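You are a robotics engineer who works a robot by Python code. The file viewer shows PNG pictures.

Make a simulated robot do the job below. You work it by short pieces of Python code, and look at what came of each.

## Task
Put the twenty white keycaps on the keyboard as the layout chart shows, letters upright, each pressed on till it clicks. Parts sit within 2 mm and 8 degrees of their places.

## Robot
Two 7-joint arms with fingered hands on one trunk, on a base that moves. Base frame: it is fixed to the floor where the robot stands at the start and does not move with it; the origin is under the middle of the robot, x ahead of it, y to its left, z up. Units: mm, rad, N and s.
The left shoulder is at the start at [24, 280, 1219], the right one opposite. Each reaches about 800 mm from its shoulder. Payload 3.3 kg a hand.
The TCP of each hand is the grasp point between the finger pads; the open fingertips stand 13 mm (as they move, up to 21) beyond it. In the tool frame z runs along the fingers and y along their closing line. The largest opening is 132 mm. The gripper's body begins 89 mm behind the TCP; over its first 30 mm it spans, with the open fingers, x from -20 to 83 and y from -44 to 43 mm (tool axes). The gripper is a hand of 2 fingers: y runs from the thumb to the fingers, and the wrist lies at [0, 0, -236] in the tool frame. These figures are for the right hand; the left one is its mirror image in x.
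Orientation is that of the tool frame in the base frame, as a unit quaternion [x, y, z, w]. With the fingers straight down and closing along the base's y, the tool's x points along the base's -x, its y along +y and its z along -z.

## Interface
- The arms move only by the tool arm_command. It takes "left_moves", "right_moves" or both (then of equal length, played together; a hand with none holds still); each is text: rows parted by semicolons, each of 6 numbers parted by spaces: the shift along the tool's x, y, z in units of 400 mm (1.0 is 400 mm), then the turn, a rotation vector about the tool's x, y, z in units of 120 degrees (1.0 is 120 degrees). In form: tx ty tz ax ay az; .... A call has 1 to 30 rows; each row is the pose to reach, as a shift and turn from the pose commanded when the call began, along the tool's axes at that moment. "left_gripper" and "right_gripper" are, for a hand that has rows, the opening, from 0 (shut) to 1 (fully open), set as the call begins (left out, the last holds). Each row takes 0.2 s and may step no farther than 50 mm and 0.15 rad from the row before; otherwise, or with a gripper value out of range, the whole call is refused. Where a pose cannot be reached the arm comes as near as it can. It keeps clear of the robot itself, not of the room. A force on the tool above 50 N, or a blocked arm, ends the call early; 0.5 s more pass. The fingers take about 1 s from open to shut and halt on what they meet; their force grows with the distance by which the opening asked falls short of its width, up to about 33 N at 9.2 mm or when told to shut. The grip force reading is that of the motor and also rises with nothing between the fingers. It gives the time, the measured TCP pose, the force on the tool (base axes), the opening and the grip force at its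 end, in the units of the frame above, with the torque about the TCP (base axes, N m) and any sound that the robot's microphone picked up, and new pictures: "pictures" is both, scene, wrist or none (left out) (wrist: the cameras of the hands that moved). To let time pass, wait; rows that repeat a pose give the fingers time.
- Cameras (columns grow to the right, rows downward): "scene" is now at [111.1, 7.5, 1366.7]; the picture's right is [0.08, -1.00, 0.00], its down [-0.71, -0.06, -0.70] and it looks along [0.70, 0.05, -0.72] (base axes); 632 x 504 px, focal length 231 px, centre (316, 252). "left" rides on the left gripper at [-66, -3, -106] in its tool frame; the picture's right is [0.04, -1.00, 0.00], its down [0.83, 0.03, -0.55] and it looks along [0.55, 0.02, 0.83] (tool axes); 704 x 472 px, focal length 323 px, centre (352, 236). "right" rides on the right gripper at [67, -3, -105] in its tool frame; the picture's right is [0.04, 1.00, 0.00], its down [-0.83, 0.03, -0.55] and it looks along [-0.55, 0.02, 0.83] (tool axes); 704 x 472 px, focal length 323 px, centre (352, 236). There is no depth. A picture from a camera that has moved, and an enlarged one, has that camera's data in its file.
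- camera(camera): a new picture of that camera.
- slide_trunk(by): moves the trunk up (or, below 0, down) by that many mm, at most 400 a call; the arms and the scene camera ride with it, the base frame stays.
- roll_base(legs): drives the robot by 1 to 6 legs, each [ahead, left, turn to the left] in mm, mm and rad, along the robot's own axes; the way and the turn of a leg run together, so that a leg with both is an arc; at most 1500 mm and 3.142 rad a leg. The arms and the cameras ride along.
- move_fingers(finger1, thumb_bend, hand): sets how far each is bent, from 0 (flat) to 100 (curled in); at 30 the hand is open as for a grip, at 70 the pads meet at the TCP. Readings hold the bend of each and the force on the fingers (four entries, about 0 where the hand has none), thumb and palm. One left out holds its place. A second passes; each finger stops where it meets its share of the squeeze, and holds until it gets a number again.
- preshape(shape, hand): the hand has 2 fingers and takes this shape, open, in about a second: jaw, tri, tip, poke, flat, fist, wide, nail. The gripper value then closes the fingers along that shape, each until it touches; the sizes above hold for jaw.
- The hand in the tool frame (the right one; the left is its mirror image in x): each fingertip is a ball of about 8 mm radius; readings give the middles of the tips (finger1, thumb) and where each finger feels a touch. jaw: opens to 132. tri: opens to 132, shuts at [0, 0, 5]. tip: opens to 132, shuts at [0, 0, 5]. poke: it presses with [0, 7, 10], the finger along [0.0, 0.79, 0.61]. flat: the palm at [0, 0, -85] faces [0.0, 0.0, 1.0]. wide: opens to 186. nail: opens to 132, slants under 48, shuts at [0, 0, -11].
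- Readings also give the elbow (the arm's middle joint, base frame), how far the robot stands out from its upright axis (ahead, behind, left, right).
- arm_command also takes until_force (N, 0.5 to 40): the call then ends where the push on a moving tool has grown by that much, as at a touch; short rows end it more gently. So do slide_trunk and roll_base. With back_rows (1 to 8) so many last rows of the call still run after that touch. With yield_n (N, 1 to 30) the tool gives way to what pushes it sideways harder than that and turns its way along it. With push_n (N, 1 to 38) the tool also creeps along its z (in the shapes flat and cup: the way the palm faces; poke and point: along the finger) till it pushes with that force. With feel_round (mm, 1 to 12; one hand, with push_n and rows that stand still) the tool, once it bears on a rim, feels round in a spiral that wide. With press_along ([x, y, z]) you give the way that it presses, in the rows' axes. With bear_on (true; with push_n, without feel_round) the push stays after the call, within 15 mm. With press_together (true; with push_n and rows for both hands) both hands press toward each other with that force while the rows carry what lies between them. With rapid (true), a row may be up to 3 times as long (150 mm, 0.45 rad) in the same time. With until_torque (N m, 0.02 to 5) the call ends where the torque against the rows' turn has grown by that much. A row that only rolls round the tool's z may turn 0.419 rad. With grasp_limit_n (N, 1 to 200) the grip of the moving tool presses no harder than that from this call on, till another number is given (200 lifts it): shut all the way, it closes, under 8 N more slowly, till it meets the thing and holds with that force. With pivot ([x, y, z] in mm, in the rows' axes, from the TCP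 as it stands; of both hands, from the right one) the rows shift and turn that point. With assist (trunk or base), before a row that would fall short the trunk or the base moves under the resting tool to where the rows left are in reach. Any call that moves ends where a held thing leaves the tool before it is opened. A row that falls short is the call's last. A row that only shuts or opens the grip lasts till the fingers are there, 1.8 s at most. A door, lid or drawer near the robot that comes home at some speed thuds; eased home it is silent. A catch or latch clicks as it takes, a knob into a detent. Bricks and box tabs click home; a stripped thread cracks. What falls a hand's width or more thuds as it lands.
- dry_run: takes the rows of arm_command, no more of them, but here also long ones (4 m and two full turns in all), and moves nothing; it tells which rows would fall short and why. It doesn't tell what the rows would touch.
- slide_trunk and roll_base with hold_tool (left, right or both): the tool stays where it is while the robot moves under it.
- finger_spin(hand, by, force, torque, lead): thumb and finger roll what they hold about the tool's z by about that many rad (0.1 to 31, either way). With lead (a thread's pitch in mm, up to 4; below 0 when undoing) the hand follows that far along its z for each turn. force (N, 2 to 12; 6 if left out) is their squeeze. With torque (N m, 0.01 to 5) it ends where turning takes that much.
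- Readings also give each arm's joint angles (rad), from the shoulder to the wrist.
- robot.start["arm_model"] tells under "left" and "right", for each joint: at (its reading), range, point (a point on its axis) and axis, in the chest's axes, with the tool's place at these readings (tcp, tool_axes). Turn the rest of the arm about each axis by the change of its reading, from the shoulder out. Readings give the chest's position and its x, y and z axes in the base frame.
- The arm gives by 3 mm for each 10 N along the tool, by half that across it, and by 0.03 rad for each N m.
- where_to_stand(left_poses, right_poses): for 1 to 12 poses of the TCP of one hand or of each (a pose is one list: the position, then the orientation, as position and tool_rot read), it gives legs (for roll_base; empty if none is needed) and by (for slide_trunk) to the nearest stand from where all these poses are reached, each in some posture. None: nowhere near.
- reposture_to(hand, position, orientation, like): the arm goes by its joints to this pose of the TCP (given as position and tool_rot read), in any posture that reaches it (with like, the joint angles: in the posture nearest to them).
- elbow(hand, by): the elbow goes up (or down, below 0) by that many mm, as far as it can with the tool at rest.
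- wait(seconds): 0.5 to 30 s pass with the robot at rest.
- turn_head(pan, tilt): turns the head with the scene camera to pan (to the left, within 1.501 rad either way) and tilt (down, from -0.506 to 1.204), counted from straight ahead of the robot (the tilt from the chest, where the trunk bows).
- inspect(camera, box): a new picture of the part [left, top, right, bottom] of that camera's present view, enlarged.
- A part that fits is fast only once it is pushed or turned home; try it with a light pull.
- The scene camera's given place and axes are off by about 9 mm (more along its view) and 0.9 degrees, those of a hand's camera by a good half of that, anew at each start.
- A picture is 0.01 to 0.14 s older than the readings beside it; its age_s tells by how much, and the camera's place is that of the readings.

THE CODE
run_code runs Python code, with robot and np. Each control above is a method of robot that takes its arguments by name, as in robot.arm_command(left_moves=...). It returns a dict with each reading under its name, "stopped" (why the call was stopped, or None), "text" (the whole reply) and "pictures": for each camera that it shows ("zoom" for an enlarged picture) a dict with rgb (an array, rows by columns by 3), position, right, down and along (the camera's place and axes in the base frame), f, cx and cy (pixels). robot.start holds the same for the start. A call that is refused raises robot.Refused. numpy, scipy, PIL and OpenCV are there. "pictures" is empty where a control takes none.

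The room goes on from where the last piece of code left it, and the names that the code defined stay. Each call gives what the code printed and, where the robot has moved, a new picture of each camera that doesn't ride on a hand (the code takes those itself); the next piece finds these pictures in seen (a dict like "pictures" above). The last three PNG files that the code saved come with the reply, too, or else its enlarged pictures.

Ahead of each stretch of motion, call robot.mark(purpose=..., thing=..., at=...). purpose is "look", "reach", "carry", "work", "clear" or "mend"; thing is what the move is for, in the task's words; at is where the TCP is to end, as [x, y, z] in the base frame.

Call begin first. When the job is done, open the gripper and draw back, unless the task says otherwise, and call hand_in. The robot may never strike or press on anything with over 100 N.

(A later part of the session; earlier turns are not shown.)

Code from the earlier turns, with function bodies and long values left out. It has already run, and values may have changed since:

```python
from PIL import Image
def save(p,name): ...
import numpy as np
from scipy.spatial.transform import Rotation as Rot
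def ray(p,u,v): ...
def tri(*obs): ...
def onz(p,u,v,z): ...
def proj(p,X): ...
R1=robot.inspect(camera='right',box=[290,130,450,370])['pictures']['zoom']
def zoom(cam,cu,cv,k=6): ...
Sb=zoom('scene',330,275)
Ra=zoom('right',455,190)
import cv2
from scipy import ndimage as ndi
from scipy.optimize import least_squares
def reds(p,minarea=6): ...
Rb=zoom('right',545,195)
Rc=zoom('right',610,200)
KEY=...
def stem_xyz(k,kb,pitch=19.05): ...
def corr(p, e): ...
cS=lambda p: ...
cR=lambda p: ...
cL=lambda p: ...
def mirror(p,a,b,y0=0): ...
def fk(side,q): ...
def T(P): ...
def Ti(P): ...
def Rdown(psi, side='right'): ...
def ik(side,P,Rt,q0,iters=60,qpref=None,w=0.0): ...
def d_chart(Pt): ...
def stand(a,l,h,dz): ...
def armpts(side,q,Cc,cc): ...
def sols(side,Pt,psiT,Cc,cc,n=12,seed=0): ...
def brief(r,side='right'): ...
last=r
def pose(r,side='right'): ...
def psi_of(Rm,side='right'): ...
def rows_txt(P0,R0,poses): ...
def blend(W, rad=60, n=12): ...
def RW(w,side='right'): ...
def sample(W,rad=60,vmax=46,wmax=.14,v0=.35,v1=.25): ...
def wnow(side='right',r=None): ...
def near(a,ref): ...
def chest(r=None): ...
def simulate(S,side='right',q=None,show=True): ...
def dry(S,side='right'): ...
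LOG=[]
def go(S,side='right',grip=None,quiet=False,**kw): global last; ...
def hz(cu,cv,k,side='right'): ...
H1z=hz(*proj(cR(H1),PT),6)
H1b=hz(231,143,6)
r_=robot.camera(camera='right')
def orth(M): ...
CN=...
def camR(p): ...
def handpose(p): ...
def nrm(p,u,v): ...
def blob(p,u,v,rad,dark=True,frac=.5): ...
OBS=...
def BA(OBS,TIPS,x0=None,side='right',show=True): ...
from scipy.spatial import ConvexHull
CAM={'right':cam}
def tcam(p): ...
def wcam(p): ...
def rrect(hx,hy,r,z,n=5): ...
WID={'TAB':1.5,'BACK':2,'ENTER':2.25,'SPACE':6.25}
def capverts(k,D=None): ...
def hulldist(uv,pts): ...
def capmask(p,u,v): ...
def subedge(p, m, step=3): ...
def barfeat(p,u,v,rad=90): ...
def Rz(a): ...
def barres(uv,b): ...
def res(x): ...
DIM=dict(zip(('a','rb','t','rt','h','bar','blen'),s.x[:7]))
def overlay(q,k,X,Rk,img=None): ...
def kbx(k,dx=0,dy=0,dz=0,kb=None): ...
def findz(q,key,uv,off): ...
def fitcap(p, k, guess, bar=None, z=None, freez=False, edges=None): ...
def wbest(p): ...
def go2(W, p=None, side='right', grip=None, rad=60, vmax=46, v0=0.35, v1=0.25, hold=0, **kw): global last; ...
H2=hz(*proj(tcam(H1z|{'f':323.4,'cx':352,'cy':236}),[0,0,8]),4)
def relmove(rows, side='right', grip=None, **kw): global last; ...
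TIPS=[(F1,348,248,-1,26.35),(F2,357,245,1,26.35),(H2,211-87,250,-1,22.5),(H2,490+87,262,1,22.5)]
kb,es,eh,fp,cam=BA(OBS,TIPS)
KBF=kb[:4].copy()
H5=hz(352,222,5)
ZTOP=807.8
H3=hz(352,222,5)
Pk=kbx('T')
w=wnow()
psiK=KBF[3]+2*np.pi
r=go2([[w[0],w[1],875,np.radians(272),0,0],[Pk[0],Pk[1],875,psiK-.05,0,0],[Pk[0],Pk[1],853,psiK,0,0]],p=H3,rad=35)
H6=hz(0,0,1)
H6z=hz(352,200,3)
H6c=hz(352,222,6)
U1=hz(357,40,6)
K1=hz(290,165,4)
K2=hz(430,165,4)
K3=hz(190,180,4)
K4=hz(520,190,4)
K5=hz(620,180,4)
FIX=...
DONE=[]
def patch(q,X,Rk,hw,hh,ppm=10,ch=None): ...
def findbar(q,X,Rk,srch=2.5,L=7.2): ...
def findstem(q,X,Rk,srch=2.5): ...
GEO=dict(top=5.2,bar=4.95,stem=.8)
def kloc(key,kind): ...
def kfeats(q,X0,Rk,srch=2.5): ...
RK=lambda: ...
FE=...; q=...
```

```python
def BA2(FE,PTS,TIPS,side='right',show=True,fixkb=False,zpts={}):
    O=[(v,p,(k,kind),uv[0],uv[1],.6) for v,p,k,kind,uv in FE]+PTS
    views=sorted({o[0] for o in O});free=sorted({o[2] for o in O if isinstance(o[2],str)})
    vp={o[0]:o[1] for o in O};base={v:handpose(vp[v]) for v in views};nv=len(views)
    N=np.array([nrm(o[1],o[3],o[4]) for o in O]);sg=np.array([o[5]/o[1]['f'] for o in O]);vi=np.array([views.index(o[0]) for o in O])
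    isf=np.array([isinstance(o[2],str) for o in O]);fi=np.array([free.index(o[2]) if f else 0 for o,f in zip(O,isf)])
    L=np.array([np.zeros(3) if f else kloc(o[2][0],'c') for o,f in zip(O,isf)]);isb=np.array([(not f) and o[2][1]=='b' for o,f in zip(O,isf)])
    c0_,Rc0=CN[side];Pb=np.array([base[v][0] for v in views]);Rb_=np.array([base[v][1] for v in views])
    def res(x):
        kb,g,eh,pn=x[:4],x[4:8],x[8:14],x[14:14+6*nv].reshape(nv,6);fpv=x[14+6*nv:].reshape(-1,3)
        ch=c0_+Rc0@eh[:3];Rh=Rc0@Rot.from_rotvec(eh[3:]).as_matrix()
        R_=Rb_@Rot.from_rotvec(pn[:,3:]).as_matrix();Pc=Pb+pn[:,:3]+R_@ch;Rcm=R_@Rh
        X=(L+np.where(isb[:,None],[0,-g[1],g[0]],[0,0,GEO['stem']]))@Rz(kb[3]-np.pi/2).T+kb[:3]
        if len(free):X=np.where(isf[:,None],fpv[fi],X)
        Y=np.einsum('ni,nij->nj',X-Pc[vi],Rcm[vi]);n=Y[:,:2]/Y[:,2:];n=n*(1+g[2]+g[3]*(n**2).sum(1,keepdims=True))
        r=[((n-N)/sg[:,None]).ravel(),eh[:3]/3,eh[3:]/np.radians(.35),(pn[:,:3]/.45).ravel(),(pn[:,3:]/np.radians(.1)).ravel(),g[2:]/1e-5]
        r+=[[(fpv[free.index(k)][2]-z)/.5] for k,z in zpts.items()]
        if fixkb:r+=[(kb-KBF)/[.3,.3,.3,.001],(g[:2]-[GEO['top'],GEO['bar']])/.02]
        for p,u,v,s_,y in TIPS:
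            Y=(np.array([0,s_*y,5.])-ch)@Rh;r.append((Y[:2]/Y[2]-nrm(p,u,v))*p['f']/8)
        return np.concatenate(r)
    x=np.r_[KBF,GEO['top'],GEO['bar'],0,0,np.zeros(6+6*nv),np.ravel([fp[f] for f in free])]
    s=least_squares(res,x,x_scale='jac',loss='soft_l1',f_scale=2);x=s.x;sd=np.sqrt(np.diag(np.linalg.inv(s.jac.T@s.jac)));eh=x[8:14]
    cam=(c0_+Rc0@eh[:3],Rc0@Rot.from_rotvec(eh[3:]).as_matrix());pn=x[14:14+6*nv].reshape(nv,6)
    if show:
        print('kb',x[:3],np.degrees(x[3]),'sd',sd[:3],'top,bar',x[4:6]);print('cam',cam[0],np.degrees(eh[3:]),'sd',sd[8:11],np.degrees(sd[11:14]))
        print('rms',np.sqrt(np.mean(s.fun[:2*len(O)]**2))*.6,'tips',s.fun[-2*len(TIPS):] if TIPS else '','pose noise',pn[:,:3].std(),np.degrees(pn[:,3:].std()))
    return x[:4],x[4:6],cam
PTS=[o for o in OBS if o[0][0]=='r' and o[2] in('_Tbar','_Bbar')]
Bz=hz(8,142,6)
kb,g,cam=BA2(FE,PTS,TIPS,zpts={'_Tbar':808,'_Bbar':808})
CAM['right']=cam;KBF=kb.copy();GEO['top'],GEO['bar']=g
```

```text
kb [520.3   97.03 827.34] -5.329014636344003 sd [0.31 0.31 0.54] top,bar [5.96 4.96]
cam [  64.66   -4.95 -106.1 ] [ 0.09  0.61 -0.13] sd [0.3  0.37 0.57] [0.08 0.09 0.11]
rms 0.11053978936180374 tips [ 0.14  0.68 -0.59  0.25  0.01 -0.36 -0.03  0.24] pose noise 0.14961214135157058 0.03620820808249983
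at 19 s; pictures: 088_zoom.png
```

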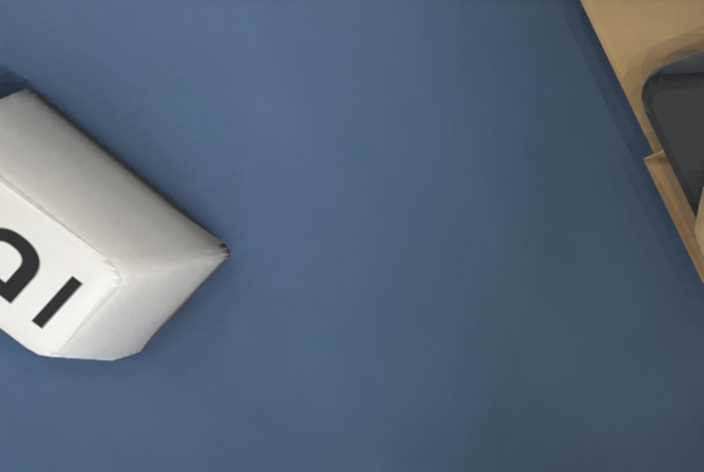

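```python
q=wcam(R1);CAPS={}
for k,(u,v) in dict(Y=(356,59),N=(309,281),S=(284,323),G=(257,386),W=(256,431),BACK=(316,411),R=(352,444),SPACE=(314,174)).items():
    CAPS[k]=onz(q,u,v,ZTOP);print(k,CAPS[k],T(CAPS[k]))
a,b=onz(cS(Sb),505,368,ZTOP),onz(cS(Sb),523,370,ZTOP);print(a,b)
w0=wnow();w0[3]=near(w0[3],2*np.pi)
PY=CAPS['Y'];psi=np.radians(358)
S=sample([w0,[PY[0],PY[1],885,psi,0,0],[PY[0],PY[1],850,psi,0,0]],rad=40);qq=simulate(S);print(dry(S)['text'])
Pk=kbx('Y');simulate(sample([S[-1],[PY[0],PY[1],875,psi,0,0],[Pk[0],Pk[1],860,psi-np.pi,0,0]]),q=qq)
```

```text
Y [ 470.71 -108.69  807.8 ] [ -26.14 -210.17  807.8 ]
N [ 665.85 -132.66  807.8 ] [ 170.42 -214.69  807.8 ]
S [ 714.77 -152.82  807.8 ] [ 221.09 -229.9   807.8 ]
G [ 797.47 -177.05  807.8 ] [ 305.79 -245.83  807.8 ]
W [ 864.42 -178.41  807.8 ] [ 372.55 -240.55  807.8 ]
BACK [ 831.56 -119.16  807.8 ] [ 333.98 -184.85  807.8 ]
R [881.8  -79.69 807.8 ] [ 380.06 -140.59  807.8 ]
SPACE [ 561.54 -133.04  807.8 ] [  66.66 -225.41  807.8 ]
[ 474.82 -102.91  807.8 ] [ 474.39 -111.4   807.8 ]
sim q [-0.72  1.09 -0.87  2.29  0.17 -1.07 -2.78] elbow [  94.42 -396.44 1239.33] min clear 55 max err 27.1
every row is in reach
right fingertips at the last pose, as now bent (base frame): [[470.0, -116.0, 844.0], [471.0, -101.0, 845.0]]
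sim q [ 0.79  0.57 -1.56  2.01 -1.46 -0.77  2.2 ] elbow [ 181.81 -113.9  1183.3 ] min clear 25 max err 0.0
at 19 s; pictures: scene
```

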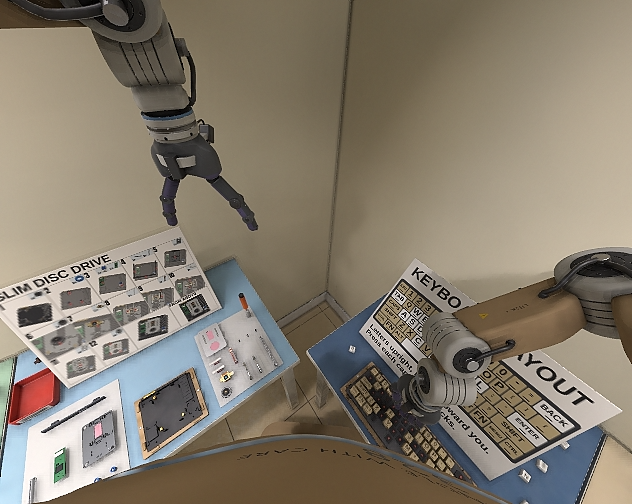

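```python
psi=np.radians(177)
W=[[PY[0],PY[1],885,psi+.15,0,0],[PY[0],PY[1],845,psi,0,0]]
S=sample([w0]+W,rad=40);qq=simulate(S);print(dry(S)['text'])
robot.mark(purpose='reach',thing='keycap Y',at=[float(PY[0]),float(PY[1]),814])
r=go2(W,p=K1,grip=28/132,rad=40,psi0=2*np.pi)
def look(X,k=4,side='right'):
    Pm,Rm=pose(last,side);c,Rc_=CAM[side];Y=(Rm.T@(np.array(X)-Pm)-c)@Rc_
    return hz(352+323.4*Y[0]/Y[2],236+323.4*Y[1]/Y[2],k,side)
H=look(PY,5)
xY,rms,im=fitcap(H,'Y',[PY[0],PY[1],np.radians(87)],freez=True);print(xY,np.degrees(xY[2]),rms);Image.fromarray(im).save('b.png');save(hz(0,0,1),'a.png')
```

```text
sim q [ 0.11  1.16 -1.9   2.27  0.42 -1.07  0.59] elbow [ 161.54 -329.58 1226.6 ] min clear 51 max err 0.0
every row is in reach
right fingertips at the last pose, as now bent (base frame): [[471.0, -102.0, 839.0], [470.0, -117.0, 840.0]]
t 24.3 stop None pos [ 470.4 -109.5  845.4] T [ -26.36 -211.    845.4 ] F [-0.1, -0.6, 0.4] open 27.5 grip 0.0
    ["right joints allow a turn about the tool's z of: [2.443, -3.665]"]
    n 24 err [-0.31 -0.81  0.4 ] [ 0.36 -0.46  0.13] q [ 0.02  1.16 -1.8   2.27  0.41 -1.09  0.55] elbow [ 153.12 -337.25 1226.1 ]
[ 470.29 -108.67    1.65  808.82] 94.80789394878313 0.8724419768962548
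at 24 s; pictures: scene, b.png, a.png
```

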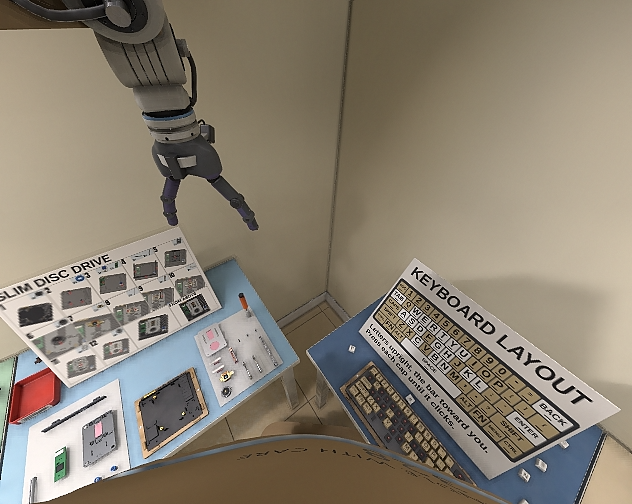

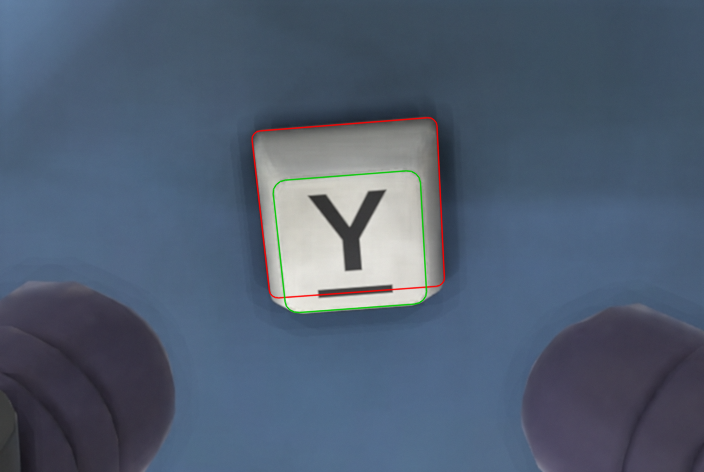

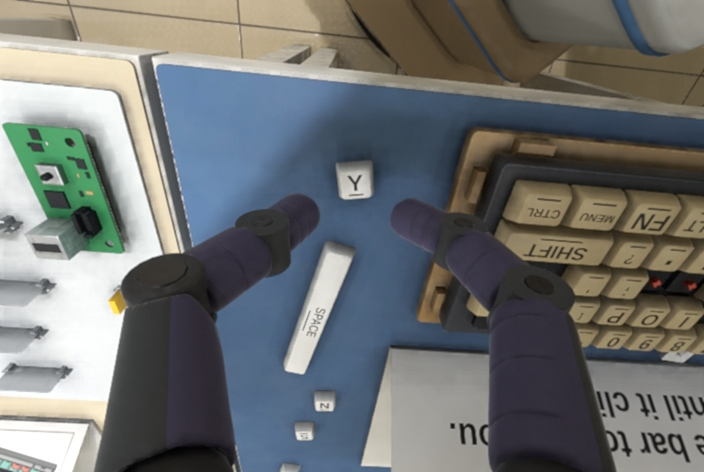

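```python
def capverts(k,D=None):
    D=D or DIM;ex=(WID.get(k,1)-1)*19.05/2
    return np.vstack([rrect(D['a']+ex,D['a'],D['rb'],-D['h']),rrect(D['t']+ex,D['t'],D['rt'],0),rrect(D['m']+ex,D['m'],D['rm'],-D['hm'])])
data=[]
for p,c_,b_,g0 in((H1z,(360,200),(353,272),(512.6,309,178.4)),(H1b,(360,235),(387,244),(580,312,-65)),(H2,(352,220),(350,289),(512.2,309.5,178.5)),(H5,(362,160),(360,253),(514.5,309.3,179)),(H,(350,210),(355,291),(470.3,-108.7,94.8))):
    data.append((wcam(p),subedge(p,capmask(p,*c_)),barfeat(p,*b_),g0))
names=('rb','t','rt','h','blen','m','rm','hm')
def res(x):
    D=dict(zip(names,x[:8]));D['a']=9.;out=[]
    for i,(q,e_,b,g0) in enumerate(data):
        X=x[8+4*i:11+4*i];Rk=Rz(x[11+4*i])
        out.append(hulldist(proj(q,capverts('T',D)@Rk.T+X),e_))
        out.append(4*barres(proj(q,np.array([[-D['blen']/2,-4.96,0],[D['blen']/2,-4.96,0]])@Rk.T+X),b))
    return np.concatenate(out+[[(D['hm']-1.2)*3]])
s=least_squares(res,np.r_[.9,6.8,1.3,8,7.2,7.4,1.3,1.2,np.ravel([[g[0],g[1],808,np.radians(g[2])] for *_,g in data])],loss='soft_l1',f_scale=.5)
print(dict(zip(names,s.x[:8].round(2))),s.x[8:].reshape(-1,4),np.median(np.abs(s.fun)))
DIM.update(zip(names,s.x[:8]));DIM['a']=9.;DIM['bar']=4.96
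xY,rms,im=fitcap(H,'Y',xY[:3],freez=True);print(xY,rms)
```

```text
{'rb': np.float64(-0.0), 't': np.float64(6.85), 'rt': np.float64(1.45), 'h': np.float64(8.2), 'blen': np.float64(7.24), 'm': np.float64(7.97), 'rm': np.float64(2.51), 'hm': np.float64(2.1)} [[ 512.56  309.11  808.1     3.12]
 [ 580.62  312.67  808.58   -1.14]
 [ 512.18  309.44  808.65    3.12]
 [ 514.51  308.79  808.48    3.13]
 [ 470.28 -108.67  809.06    1.66]] 0.23291070489966614
[ 470.23 -108.67    1.65  809.15] 0.4224598217895732
at 24 s; pictures: none, as the robot has not moved
```

```python
DIM['rb']=.3;ZTOP=808.5
def down_to(x,p,psi,gz=5.8,side='right',grip=None,vmax=25,dx=0):
    return go2([[x[0]+dx*np.cos(psi),x[1]+dx*np.sin(psi),x[3]+gz,psi,0,0]],p=p,side=side,grip=grip,vmax=vmax,v0=.6,v1=.2)
r=down_to(xY,H,xY[2]+np.pi/2,grip=24/132)
Hg=hz(352,222,5);xg,rms,im=fitcap(Hg,'Y',xY[:3],freez=True);Ph,Rh=handpose(Hg);print(xg,rms,'in tool',Rh.T@(xg[[0,1,3]]-Ph),np.degrees(near(xg[2]+np.pi/2-psi_of(Rh),0)));Image.fromarray(im).save('b.png');print(last['right_fingertips'],last['right_finger forces'])
```

```text
t 25.4 stop None pos [ 471.4 -108.4  814. ] T [ -25.48 -209.81  814.  ] F [-0.5, 0.3, 0.2] open 23.7 grip 0.0
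    ["right joints allow a turn about the tool's z of: [2.618, -3.84]"]
    n 3 err [ 1.17  0.27 -0.95] [-0.1   0.33  0.24] q [ 0.04  1.11 -1.79  2.14  0.31 -1.01  0.53] elbow [ 153.27 -329.6  1215.5 ]
[ 470.17 -107.59    1.65  808.45] 0.36957909227188424 in tool [0.23 0.41 5.49] 0.04014007647014384
[[0.0, 20.3, 5.0], [0.0, -20.3, 4.0]] [0.0, 0.0, 0.0, 0.0, 0.0, 0.0]
at 25 s; pictures: scene, b.png
```

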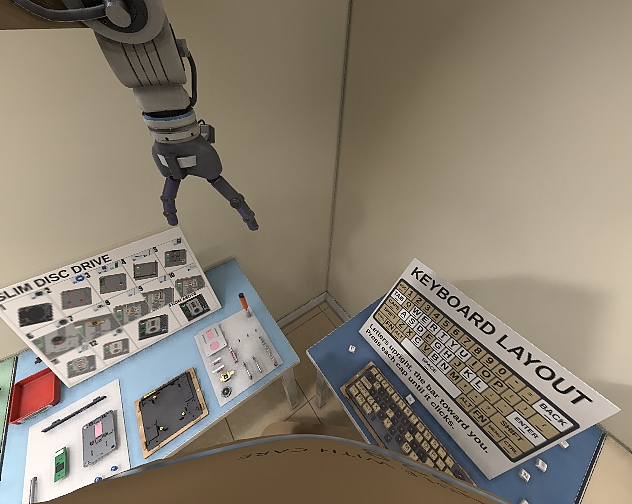

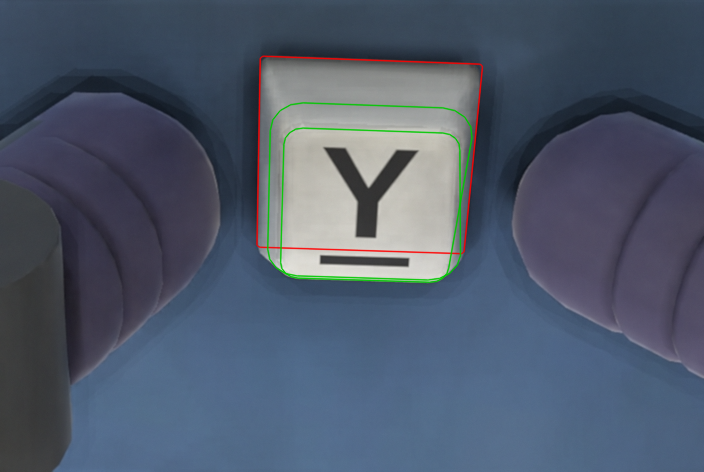

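```python
INK={}
def learn(p,k,x):
    q=wcam(p);ex=(WID.get(k,1)-1)*19.05/2
    im,ok,xs,ys=patch(q,x[[0,1,3]],Rz(x[2]),min(6.2+ex,22),6.2,ppm=20);g=cv2.GaussianBlur(im.mean(2),(0,0),1)
    th=(np.percentile(g,2)+np.percentile(g,70))/2;m=(g<th)&ok
    pts=[];nr=[];gx,gy=ndi.sobel(cv2.GaussianBlur(g,(0,0),2),1),ndi.sobel(cv2.GaussianBlur(g,(0,0),2),0)
    for c in cv2.findContours(m.astype(np.uint8),cv2.RETR_LIST,cv2.CHAIN_APPROX_NONE)[0]:
        if len(c)<25:continue
        for j,i in c[::6,0]:
            n=np.array([gx[i,j],-gy[i,j]]);L=np.linalg.norm(n)
            if L<40 or i<2 or j<2 or i>len(ys)-3 or j>len(xs)-3:continue
            n/=L;pts.append([xs[j]+n[0]*.025,ys[i]+n[1]*.025,0]);nr.append([n[0],n[1],0])
    INK[k]=(np.array(pts),np.array(nr),m[::2,::2].astype(np.float32))
def search(g,bad,uv,n,rng,sign,thr):
    s=np.arange(-rng,rng+.01,.25);L=uv[:,None]+s[None,:,None]*n[:,None]-.5
    pr=ndi.map_coordinates(g,[L[...,1],L[...,0]],order=1,mode='nearest');d=sign*np.gradient(pr,axis=1)*4
    j=(d*(1-.3*np.abs(s)/rng)).argmax(1);mx=d[np.arange(len(d)),j];w=np.clip(d-.6*mx[:,None],0,None)*(np.abs(s[None]-s[j][:,None])<2.5)
    off=(w@s)/(w.sum(1)+1e-9);Q=uv+off[:,None]*n;h,wd=g.shape
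    good=(mx>thr)&(np.abs(off)<rng-.5)&(Q[:,0]>2)&(Q[:,0]<wd-2)&(Q[:,1]>2)&(Q[:,1]<h-2)
    good&=ndi.map_coordinates(bad,[Q[:,1]-.5,Q[:,0]-.5],order=0,mode='nearest')<.5
    return Q,good
def fingermask(p):
    a=cv2.GaussianBlur(np.asarray(p['rgb']).astype(np.float32),(0,0),1.5)
    m=(a[...,2]>1.13*a[...,1])&(a[...,0]>.97*a[...,1])&(a[...,2]>45)
    return ndi.binary_dilation(ndi.binary_opening(m,iterations=3),iterations=5).astype(np.float32)
def held(p,k,X,Rk,srch=3,sig_rot=.06):
    q=tcam(p);pts,nr,tp=INK[k];a=np.asarray(p['rgb']).astype(np.float32);gb=cv2.GaussianBlur(a[...,2],(0,0),.8);gg=cv2.GaussianBlur(a[...,1],(0,0),.8);bad=fingermask(p);sc=p['f']/1600
    X=np.array(X,float);Rk0=Rk.copy();V=capverts(k)
    if srch:
        im,ok,xs,ys=patch(q,X,Rk,(tp.shape[1]-1)/20+srch,(tp.shape[0]-1)/20+srch);dk=((im.max(2)<85)&(im[...,2]<1.25*im[...,1])).astype(np.float32)
        m=cv2.matchTemplate(cv2.GaussianBlur(dk,(0,0),2),cv2.GaussianBlur(tp,(0,0),2),cv2.TM_CCOEFF_NORMED);i,j=np.unravel_index(m.argmax(),m.shape)
        X=X+(j-(m.shape[1]-1)/2)/10*Rk[:,0]-(i-(m.shape[0]-1)/2)/10*Rk[:,1]
    for rng,rs in((6,16),(5,12),(4,8),(3,4),(3,3)):
        uv=proj(q,pts@Rk.T+X);n=proj(q,(pts+.05*nr)@Rk.T+X)-uv
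        t=proj(q,(pts+.05*np.c_[-nr[:,1],nr[:,0],nr[:,2]])@Rk.T+X)-uv;n2=np.c_[t[:,1],-t[:,0]];n2*=np.sign((n2*n).sum(1))[:,None];n=n2/np.linalg.norm(n2,axis=1)[:,None]
        Q,g1=search(gg,bad,uv,n,max(rng*sc,2.5),1,12)
        hv=proj(q,V@Rk.T+X);hu=hv[ConvexHull(hv).vertices];sp=[];sn=[]
        for A,B in zip(hu,np.roll(hu,-1,0)):
            L=np.linalg.norm(B-A)
            if L>12*sc:
                for f in np.arange(3*sc,L-2*sc,5*sc):sp.append(A+(B-A)*f/L);sn.append(np.array([(B-A)[1],-(B-A)[0]])/L)
        Qs,g2=search(gb,bad,np.array(sp),np.array(sn),max(rs*sc,2.5),-1,6)
        def res(x):
            R2=Rot.from_rotvec(x[3:]).as_matrix()@Rk;X2=X+x[:3]
            return np.r_[((proj(q,pts[g1]@R2.T+X2)-Q[g1])*n[g1]).sum(1),hulldist(proj(q,V@R2.T+X2),Qs[g2]),Rot.from_matrix(R2@Rk0.T).as_rotvec()/sig_rot*.4]
        s=least_squares(res,np.zeros(6),loss='cauchy',f_scale=max(rng/4*sc,.5),x_scale=[1,1,1,.1,.1,.1]);Rk=Rot.from_rotvec(s.x[3:]).as_matrix()@Rk;X=X+s.x[:3]
    im=overlay(q,k,X,Rk)
    for u,v in np.vstack([Q[g1],Qs[g2]]):im[min(int(v),471),min(int(u),703)]=(255,255,0)
    return X,Rk,(int(g1.sum()),int(g2.sum()),round(float(np.median(np.abs(s.fun))),2)),im
def overlay(q,k,X,Rk,img=None):
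    im=np.ascontiguousarray(np.asarray(q['rgb']).astype(np.uint8)).copy() if img is None else img;uv=proj(q,capverts(k)@Rk.T+X)-.5
    for part,col in((uv[:20],(255,0,0)),(uv[20:40],(0,200,0))):cv2.polylines(im,[np.round(part*8).astype(np.int32)],True,col,1,cv2.LINE_AA,3)
    return im
def intool(p,x):
    Ph,Rh=handpose(p);return Rh.T@(x[[0,1,3]]-Ph),Rh.T@Rz(x[2])
learn(Hg,'Y',xg);X0,Rk0=intool(Hg,xg)
x5,_,_=fitcap(H5,'T',[514.5,309,3.12],freez=True);learn(H5,'T',x5);Xt,Rt=intool(H5,x5)
X,Rk,info,im=held(H3,'T',Xt,Rt);print('test on T',Xt,X,np.degrees(Rot.from_matrix(Rk@Rt.T).as_rotvec()),info);Image.fromarray(im).save('a.png')
X,Rk,info,im=held(Hg,'Y',X0,Rk0);print('test on Y',X0,X,np.degrees(Rot.from_matrix(Rk@Rk0.T).as_rotvec()),info)
```

```text
test on T [ 0.64 -0.06  5.98] [0.15 0.09 6.91] [ 0.07 -0.91  0.  ] (150, 90, 0.17)
test on Y [0.23 0.41 5.49] [0.27 0.41 5.42] [0.03 0.04 0.04] (144, 143, 0.3)
at 25 s; pictures: a.png
```

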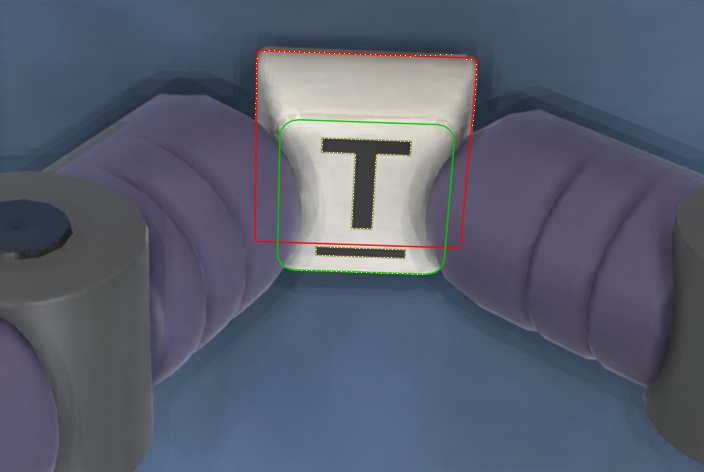

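```python
r=relmove([[0,0,0]],grip=0,grasp_limit_n=2);print(r['right_fingertips'],r['right_finger forces'])
A1=hz(352,222,5)
robot.mark(purpose='carry',thing='keycap Y',at=[float(v) for v in kbx('Y',dz=12)])
r=relmove([[0,0,-2],[0,0,-4.5]]);print(r['right_fingertips'],r['right_finger forces'])
A2=hz(352,222,5)
r=last=robot.wait(seconds=1.5);brief(r);print(r['right_fingertips'],r['right_finger forces'])
A3=hz(352,222,5)
X,Rk=X0,Rk0
for i,p in enumerate((A1,A2,A3)):
    X,Rk,info,im=held(p,'Y',X,Rk);print(X,np.degrees(Rot.from_matrix(Rk@Rk0.T).as_rotvec()),info);Image.fromarray(im).save('abc'[i]+'.png')
```

```text
t 26.4 stop None pos [ 469.6 -108.   816.2] T [ -27.31 -209.59  816.2 ] F [-0.2, 0.5, 0.9] open 11.0 grip 2.3
    ["right joints allow a turn about the tool's z of: [2.618, -3.84]"]
[[0.3, 12.3, 4.8], [0.2, -14.9, 5.1]] [1.8, 0.0, 0.0, 0.0, 1.8, 0.0]
t 27.3 stop None pos [ 470.3 -107.5  817.6] T [ -26.66 -209.02  817.6 ] F [-0.7, 0.4, -0.5] open 11.2 grip 1.5
    ["right joints allow a turn about the tool's z of: [2.618, -3.84]"]
[[0.3, 12.3, 4.8], [0.2, -14.9, 5.1]] [1.7, 0.0, 0.0, 0.0, 1.8, 0.0]
t 28.8 stop None pos [ 470.4 -107.6  817.5] T [ -26.55 -209.11  817.5 ] F [-0.3, -0.8, -0.1] open 11.2 grip 2.1
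[[0.3, 12.3, 4.8], [0.2, -14.9, 5.1]] [1.8, 0.1, 0.0, 0.0, 1.8, 0.0]
[ 0.36 -0.67  5.89] [-0.27  0.03  0.  ] (144, 94, 0.25)
[ 0.45 -0.76  5.65] [-0.85  0.2  -0.05] (144, 94, 0.27)
[ 0.45 -0.76  5.65] [-0.86  0.19 -0.06] (144, 94, 0.27)
at 29 s; pictures: scene, a.png, b.png, c.png
```

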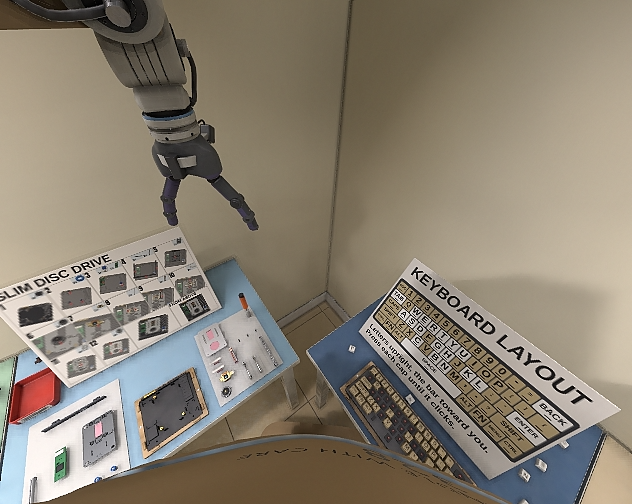

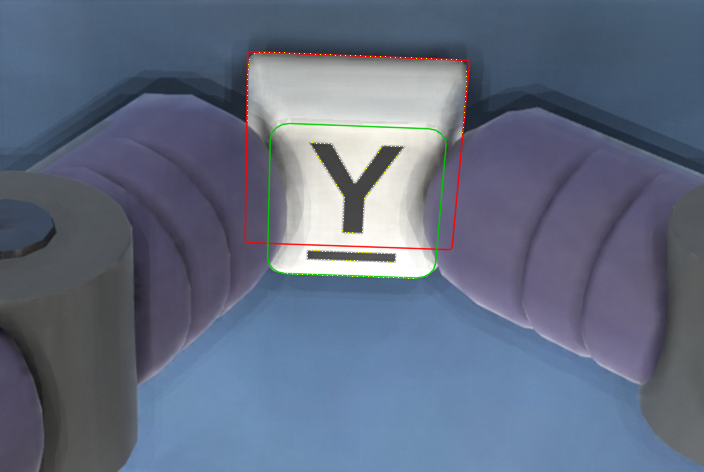

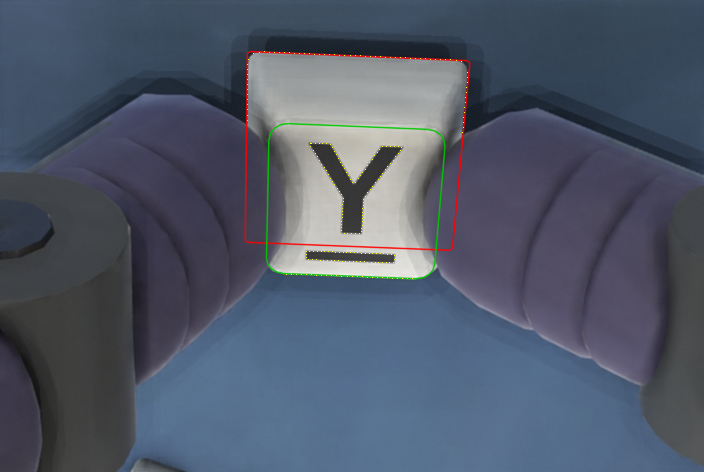

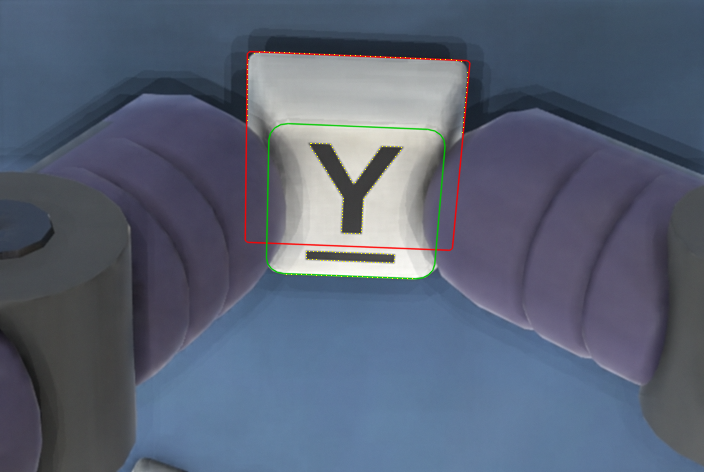

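```python
def target_for(k,X,Rk,dz,psi_hint,side='right'):
    # tool pose that puts the held cap level over its place, its top dz above the seated height
    Rt=RK()@Rk.T;P=kbx(k,dz=GEO['top']+dz)-Rt@X
    w=wnow(side,{side+'_position':P,side+'_tool_rot':Rot.from_matrix(Rt).as_quat()});w[3]=near(w[3],psi_hint);return w
def kbfit(p,show=True):
    # keyboard pose in the tool frame, from one picture
    q=tcam(p);Ph,Rh=handpose(p);X0=Rh.T@(KBF[:3]-Ph);R0_=Rh.T@RK();F=kfeats(q,X0,R0_)
    L=np.array([kloc(a,b) for a,b,_,_ in F]);UV=np.array([f[2] for f in F]);c=R0_.T@(np.array([0,0,20.])-X0)
    def res(x):
        R_=Rot.from_rotvec(x[3:]).as_matrix()@R0_;return np.r_[((proj(q,(L-c)@R_.T+X0+R0_@c+x[:3])-UV)/.25).ravel(),x[3:]/np.radians(.15),x[:3]/1.]
    s=least_squares(res,np.zeros(6),loss='soft_l1',x_scale=[1,1,1,.01,.01,.01]);R_=Rot.from_rotvec(s.x[3:]).as_matrix()@R0_
    if show:print('  kb feats',len(F),'shift',s.x[:3],np.degrees(s.x[3:]),'res',round(.25*np.median(np.abs(s.fun[:-6])),2))
    return X0+R0_@c+s.x[:3]-R_@c,R_,F
def offs(p,k,X,Rk,srch=2):
    Xk,Rkb,F=kbfit(p);X,Rk,info,im=held(p,k,X,Rk,srch=srch)
    sock=X+Rk@[0,0,-DIM['h']];d=Rkb.T@(sock-Xk)-kloc(k,'c')-[0,0,GEO['top']-DIM['h']];a=np.degrees(Rot.from_matrix(Rkb.T@Rk).as_rotvec())
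    print('  in hand',X,info,'| socket from seat (right, back, up)',d,'turn',a);return X,Rk,d,a,Rkb,im,F
wt=target_for('Y',X,Rk,13,2*np.pi);w=wnow();print(wt)
W=[[w[0],w[1],872,np.radians(187),0,0],[wt[0],wt[1],872,wt[3]-.08,wt[4],wt[5]],wt]
r=go2(W,p=A3,rad=35,vmax=40,psi0=np.pi)
Hh=hz(352,200,3);X,Rk,d,a,Rkb,im,F=offs(Hh,'Y',X,Rk);Image.fromarray(im).save('a.png')
```

```text
[539.63 103.99 851.95   6.19   0.01  -0.  ]
t 33.9 stop None pos [541.4 102.7 854.7] T [ 23.27   7.18 854.7 ] F [0.2, 0.1, 1.0] open 11.5 grip 2.1
    ["right joints allow a turn about the tool's z of: [3.84, -2.269]"]
    n 24 err [ 1.77 -1.29  2.75] [-0.19  0.09 -0.19] q [ 1.07  0.52 -2.    2.05 -1.13 -0.7  -0.8 ] elbow [ 201.25  -71.57 1231.6 ]
  kb feats 9 shift [0.52 0.17 0.51] [ 0.03 -0.07 -0.03] res 0.07
  in hand [ 0.86 -0.29  5.82] (144, 97, 0.22) | socket from seat (right, back, up) [ 1.62  1.74 16.55] turn [ 0.56 -0.9  -0.14]
at 34 s; pictures: scene, a.png
```

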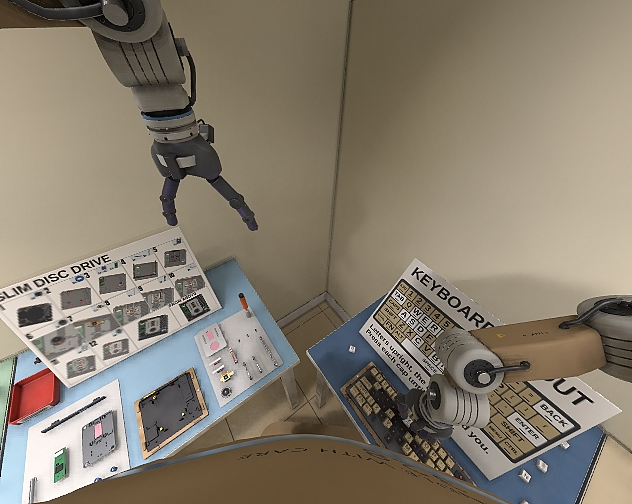

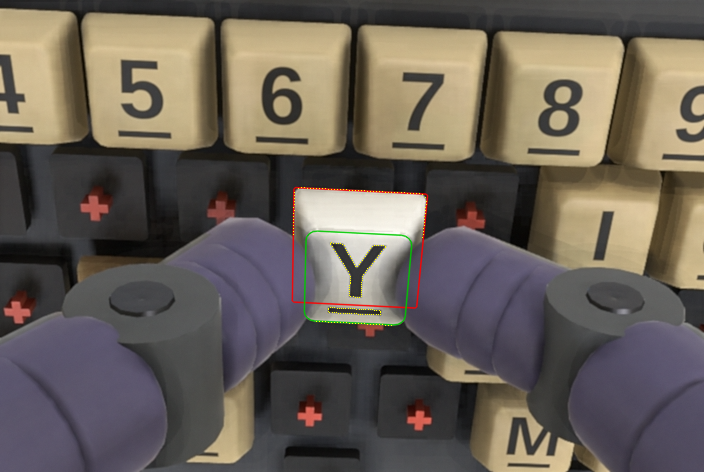

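```python
def step(d,a,Rkb,dz,n=3,turn=True,side='right',hold=0,X=None,**kw):
    # move so that the socket's offset d becomes (0,0,dz)
    t=Rkb@(np.array([0,0,dz])-d);rv=Rkb@(-np.array([0,0,a[2]])) if turn else np.zeros(3)
    fr=[1.] if n==1 else [.7,1] if n==2 else list(np.sin(np.linspace(0,np.pi/2,n+1)[1:]))
    tz=Rkb[:,2]*(t@Rkb[:,2]);txy=t-tz
    rows=[np.r_[txy*min(1,f*1.5)+tz*f,rv*min(1,f*1.5)] for f in fr]+[np.r_[t,rv]]*hold
    return relmove(rows,side=side,**kw)
r=step(d,a,Rkb,6.5,n=3)
Hh=hz(352,200,3);X,Rk,d,a,Rkb,im,F=offs(Hh,'Y',X,Rk);Image.fromarray(im).save('a.png')
```

```text
t 35.3 stop None pos [539.3 103.8 843.8] T [ 21.07   8.07 843.8 ] F [-0.2, -0.2, -0.3] open 11.1 grip 1.8
    ["right joints allow a turn about the tool's z of: [4.014, -2.269]"]
  kb feats 8 shift [ 0.27  0.54 -0.29] [ 0.03 -0.09 -0.  ] res 0.06
  in hand [ 2.12 -0.24  7.83] (138, 82, 0.21) | socket from seat (right, back, up) [-0.07  0.77  2.52] turn [-0.55 -1.96 -3.45]
at 35 s; pictures: scene, a.png
```

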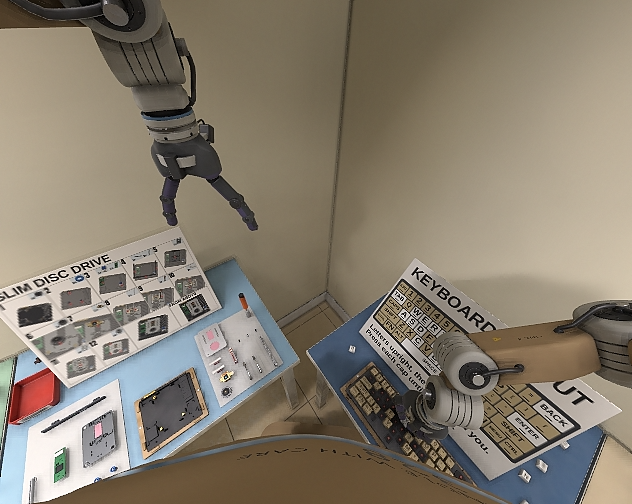

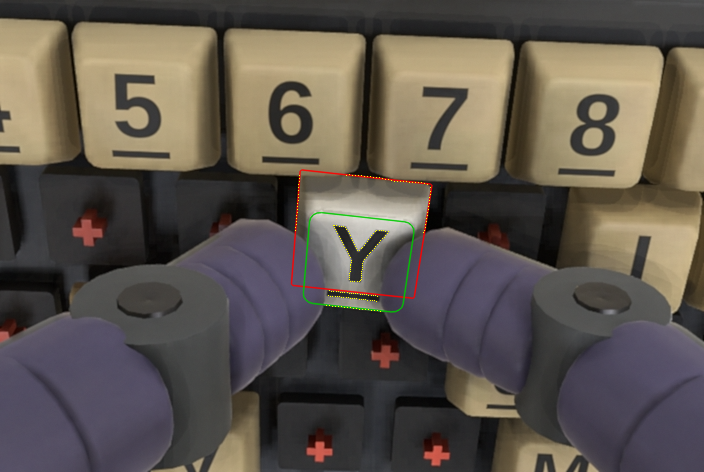

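```python
for l in LOG[-2:]:print(l['right_fingertips'],l['right_finger forces'],l['right_bend'],l['right_opening'])
print([l for l in last['text'].split('\n') if 'right' in l])
Hc=hz(352,218,6);X2,Rk2,info,im=held(Hc,'Y',X,Rk,srch=0);print(X2,info);save(Hc,'a.png')
```

```text
[[0.5, 13.0, 4.9], [-0.2, -14.1, 4.8]] [1.0, 0.0, 0.0, 0.0, 1.0, 0.0] [67.0, 66.0] 11.5
[[0.5, 9.5, 3.6], [-0.2, -13.3, 3.7]] [0.6, 0.0, 0.0, 0.0, 0.6, 0.0] [69.0, 66.0] 11.1
['right_position: [539.3, 103.8, 843.8]', 'right_tool_rot: [0.999, -0.05, 0.002, -0.006]', 'right_ft_force: [-0.2, -0.2, -0.3]', 'right_ft_torque: [-0.01, -0.03, 0.02]', 'right_opening: 11.1', 'right_finger_force: 1.8', 'right_shape: jaw', 'right_bend: [69.0, 66.0]', 'right_finger forces: [0.6, 0.0, 0.0, 0.0, 0.6, 0.0]', 'right_fingertips: [[0.5, 9.5, 3.6], [-0.2, -13.3, 3.7]]', 'right_touch: [[-0.5, 6.5, 8.1], [0.1, -8.6, 9.0]]', 'right_joint angles: [1.04, 0.513, -2.0, 1.998, -1.089, -0.714, -0.855]', 'right_elbow: [706.6, 4.7, 1222.6]', "right joints allow a turn about the tool's z of: [4.014, -2.269]"]
[ 2.21 -0.24  7.67] (143, 82, 0.46)
at 35 s; pictures: a.png
```

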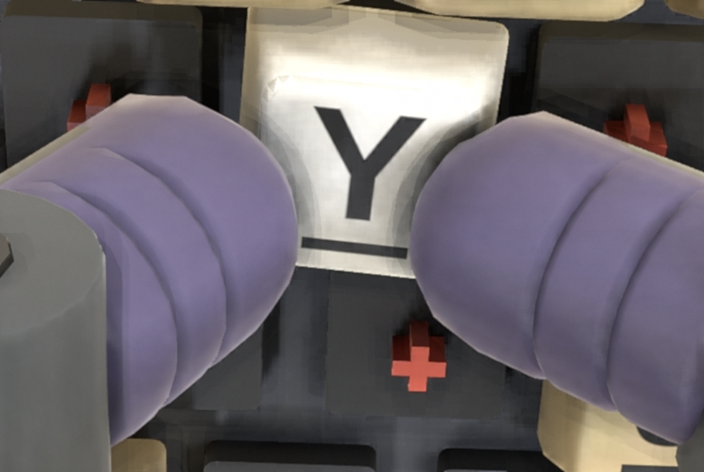

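```python
for l in LOG:print(l['time'],l['right_fingertips'],l.get('right_touch'),l['right_finger forces'],l['right_opening'],l['right_finger_force'])
```

```text
8.8 [[-0.4, 26.1, 5.1], [0.1, -27.0, 5.1]] None [0.1, 0.1, 0.0, 0.0, 0.0, 0.0] 35.7 0.1
10.2 [[-0.5, 21.7, 5.2], [-0.1, -23.2, 4.8]] None [0.1, 0.0, 0.0, 0.1, 0.0, 0.0] 28.1 0.0
11.5 [[0.2, 7.2, 2.4], [-0.6, -8.9, 2.7]] [[-0.9, 4.7, 11.9], [-0.1, -9.6, 10.0]] [1.9, 0.1, 0.0, 0.0, 2.9, 0.0] 9.4 5.5
13.2 [[0.5, 20.2, 6.1], [0.0, -21.4, 4.3]] None [0.1, 0.0, 0.0, 0.0, 0.0, 0.0] 23.8 0.1
14.2 [[0.5, 20.2, 6.1], [-0.3, -21.2, 3.8]] [[-1.9, 19.5, 13.9], None] [0.6, 0.0, 0.0, 0.1, 0.0, 0.1] 26.3 0.0
15.4 [[0.3, 12.2, 5.3], [-0.6, -12.8, 4.2]] [[0.0, 6.4, 7.8], [0.1, -7.2, 5.8]] [5.3, 0.1, 0.0, 0.0, 5.2, 0.0] 10.8 5.7
18.5 [[0.0, 6.7, 6.7], [-0.6, -8.1, 4.9]] None [0.0, 0.0, 0.0, 0.0, 0.0, 0.0] 0.0 5.9
24.3 [[-0.5, 21.9, 4.9], [-0.4, -21.9, 5.2]] None [0.0, 0.0, 0.0, 0.0, 0.0, 0.1] 27.5 0.0
25.4 [[0.0, 20.3, 5.0], [0.0, -20.3, 4.0]] None [0.0, 0.0, 0.0, 0.0, 0.0, 0.0] 23.7 0.0
26.4 [[0.3, 12.3, 4.8], [0.2, -14.9, 5.1]] [[0.1, 5.6, 6.9], [0.5, -8.1, 6.4]] [1.8, 0.0, 0.0, 0.0, 1.8, 0.0] 11.0 2.3
27.3 [[0.3, 12.3, 4.8], [0.2, -14.9, 5.1]] [[-0.4, 6.2, 7.3], [0.7, -8.3, 7.5]] [1.7, 0.0, 0.0, 0.0, 1.8, 0.0] 11.2 1.5
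33.9 [[0.5, 13.0, 4.9], [-0.2, -14.1, 4.8]] [[-0.1, 7.3, 7.3], [-0.7, -7.9, 6.7]] [1.0, 0.0, 0.0, 0.0, 1.0, 0.0] 11.5 2.1
35.3 [[0.5, 9.5, 3.6], [-0.2, -13.3, 3.7]] [[-0.5, 6.5, 8.1], [0.1, -8.6, 9.0]] [0.6, 0.0, 0.0, 0.0, 0.6, 0.0] 11.1 1.8
at 35 s; pictures: none, as the robot has not moved
```

```python
robot.mark(purpose='work',thing='keycap Y',at=[float(v) for v in kbx('Y',dz=17)])
r=relmove([[0,0,-2],[1,0,-6.5]],grip=20/132,grasp_limit_n=15)
Hh=hz(352,190,4)
def onkb(p,k,srch=2.5,dz=1.5):
    Xk,Rkb,F=kbfit(p);X,Rk,info,im=held(p,k,Xk+Rkb@(kloc(k,'c')+[0,0,GEO['top']+dz]),Rkb,srch=srch)
    d=Rkb.T@(X-Xk)-kloc(k,'c')-[0,0,GEO['top']];a=np.degrees(Rot.from_matrix(Rkb.T@Rk).as_rotvec())
    # height again, taking the cap to be centred on its stem
    o=tcam(p)['position'];v=Rkb.T@(X-o);v/=np.linalg.norm(v);t=-(d[:2]@v[:2])/(v[:2]@v[:2]);dc=d+t*v
    print('  in tool',X,info,'| top from seat',d,'if centred',dc,'turn',a);return X,Rk,d,dc,a,Rkb,Xk,im
X,Rk,d,dc,a,Rkb,Xk,im=onkb(Hh,'Y');Image.fromarray(im).save('a.png');save(Hh,'b.png')
```

```text
t 36.2 stop None pos [539.9 104.  847.7] T [ 21.65   8.33 847.7 ] F [1.1, 0.2, -0.7] open 19.4 grip 0.0
    ["right joints allow a turn about the tool's z of: [3.84, -2.269]"]
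  kb feats 4 shift [0.26 0.8  0.49] [-0.01 -0.07 -0.03] res 0.05
  in tool [ 1.58  0.32 13.42] (144, 110, 0.22) | top from seat [-0.16  0.83  2.23] if centred [-0.12 -0.01  0.63] turn [-0.28  0.28 -0.32]
at 36 s; pictures: scene, a.png, b.png
```

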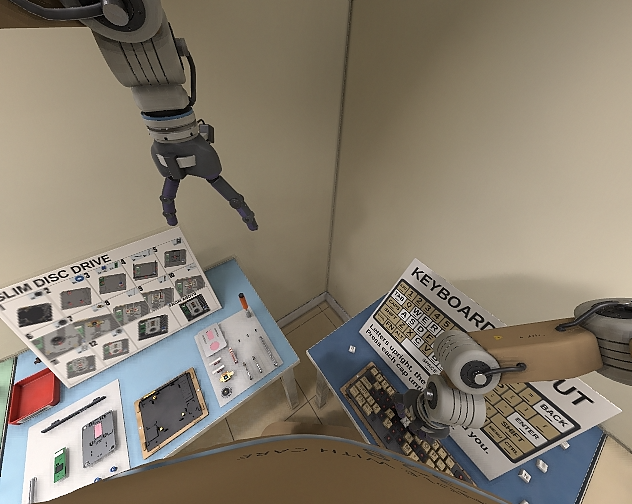

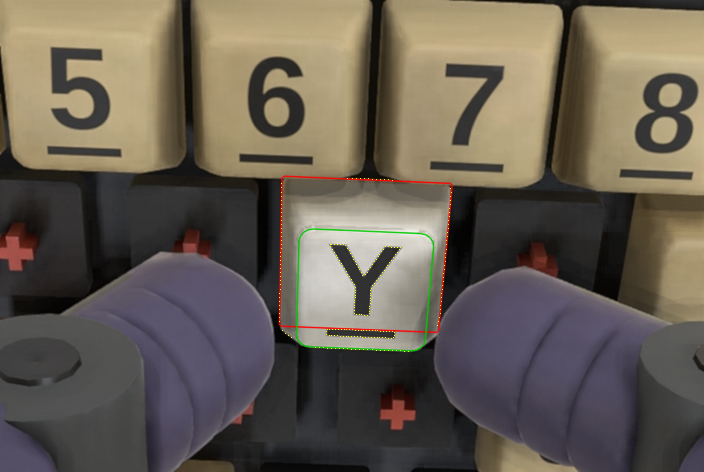

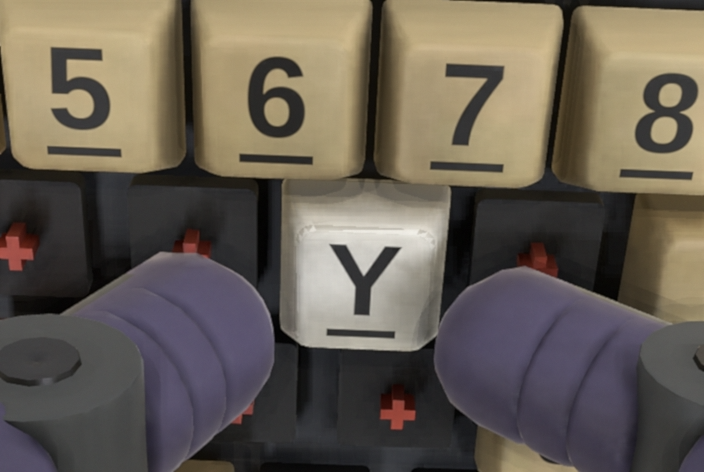

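```python
def held(p,k,X,Rk,srch=3,sig_rot=.06,xprior=None,sx=.25):
    q=tcam(p);pts,nr,tp=INK[k];a=np.asarray(p['rgb']).astype(np.float32);gb=cv2.GaussianBlur(a[...,2],(0,0),.8);gg=cv2.GaussianBlur(a[...,1],(0,0),.8);bad=fingermask(p);sc=p['f']/1600
    X=np.array(X,float);Rk0=Rk.copy();V=capverts(k)
    if srch:
        im,ok,xs,ys=patch(q,X,Rk,(tp.shape[1]-1)/20+srch,(tp.shape[0]-1)/20+srch);dk=((im.max(2)<85)&(im[...,2]<1.25*im[...,1])).astype(np.float32)
        m=cv2.matchTemplate(cv2.GaussianBlur(dk,(0,0),2),cv2.GaussianBlur(tp,(0,0),2),cv2.TM_CCOEFF_NORMED);i,j=np.unravel_index(m.argmax(),m.shape)
        X=X+(j-(m.shape[1]-1)/2)/10*Rk[:,0]-(i-(m.shape[0]-1)/2)/10*Rk[:,1]
    for rng,rs in((6,16),(5,12),(4,8),(3,5),(3,5)):
        uv=proj(q,pts@Rk.T+X);n=proj(q,(pts+.05*nr)@Rk.T+X)-uv
        t=proj(q,(pts+.05*np.c_[-nr[:,1],nr[:,0],nr[:,2]])@Rk.T+X)-uv;n2=np.c_[t[:,1],-t[:,0]];n2*=np.sign((n2*n).sum(1))[:,None];n=n2/np.linalg.norm(n2,axis=1)[:,None]
        Q,g1=search(gg,bad,uv,n,max(rng*sc,2.5),1,12)
        hv=proj(q,V@Rk.T+X);hu=hv[ConvexHull(hv).vertices];sp=[];sn=[]
        for A,B in zip(hu,np.roll(hu,-1,0)):
            L=np.linalg.norm(B-A)
            if L>12*sc:
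                for f in np.arange(3*sc,L-2*sc,5*sc):sp.append(A+(B-A)*f/L);sn.append(np.array([(B-A)[1],-(B-A)[0]])/L)
        Qs,g2=search(gb,bad,np.array(sp),np.array(sn),max(rs*sc,3),-1,6)
        def res(x):
            R2=Rot.from_rotvec(x[3:6]).as_matrix()@Rk;X2=X+x[:3]
            return np.r_[((proj(q,pts[g1]@R2.T+X2)-Q[g1])*n[g1]).sum(1)+x[6],.5*(hulldist(proj(q,V@R2.T+X2),Qs[g2])+x[7])]
        def pri(x):
            R2=Rot.from_rotvec(x[3:6]).as_matrix()@Rk
            return np.r_[Rot.from_matrix(R2@Rk0.T).as_rotvec()/sig_rot*.4,x[6]*.2,x[7]*.3,0 if xprior is None else (X[0]+x[0]-xprior)/sx*1.]
        fs=max(rng/4*sc,.4)
        s=least_squares(lambda x:np.r_[np.sign(r_:=res(x))*fs*np.sqrt(np.log1p((r_/fs)**2)),pri(x)],np.zeros(8),x_scale=[1,1,1,.1,.1,.1,1,1]);Rk=Rot.from_rotvec(s.x[3:6]).as_matrix()@Rk;X=X+s.x[:3]
    im=overlay(q,k,X,Rk)
    for u,v in np.vstack([Q[g1],Qs[g2]]):im[min(int(v),471),min(int(u),703)]=(255,255,0)
    return X,Rk,(int(g1.sum()),int(g2.sum()),round(float(np.median(np.abs(s.fun))),2),s.x[6:].round(2).tolist()),im
Hy1=Hh
_=onkb(Hy1,'Y')
for p in(Hg,A1,A2,A3,Hc):
    X_,R_,info,im=held(p,'Y',X0,Rk0);print(X_,np.degrees(Rot.from_matrix(R_@Rk0.T).as_rotvec()),info)
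```

```text
kb feats 4 shift [0.26 0.8  0.49] [-0.01 -0.07 -0.03] res 0.05
  in tool [ 1.18  0.36 14.18] (144, 113, 0.14, [-0.01, -0.54]) | top from seat [-0.14  0.43  1.47] if centred [-0.12 -0.01  0.62] turn [-0.58  0.31 -0.3 ]
[0.31 0.41 5.35] [ 0.05  0.05 -0.  ] (144, 143, 0.18, [0.06, 0.11])
[ 0.22 -0.66  6.14] [-0.25  0.02 -0.04] (144, 94, 0.17, [0.06, -0.22])
[ 0.36 -0.75  5.8 ] [-0.76  0.19 -0.08] (144, 95, 0.2, [0.06, -0.07])
[ 0.36 -0.75  5.81] [-0.77  0.19 -0.09] (144, 95, 0.2, [0.06, -0.07])
[ 2.04 -0.23  7.96] [-3.   -0.54  3.06] (143, 84, 0.32, [0.19, -0.29])
at 36 s; pictures: none, as the robot has not moved
```

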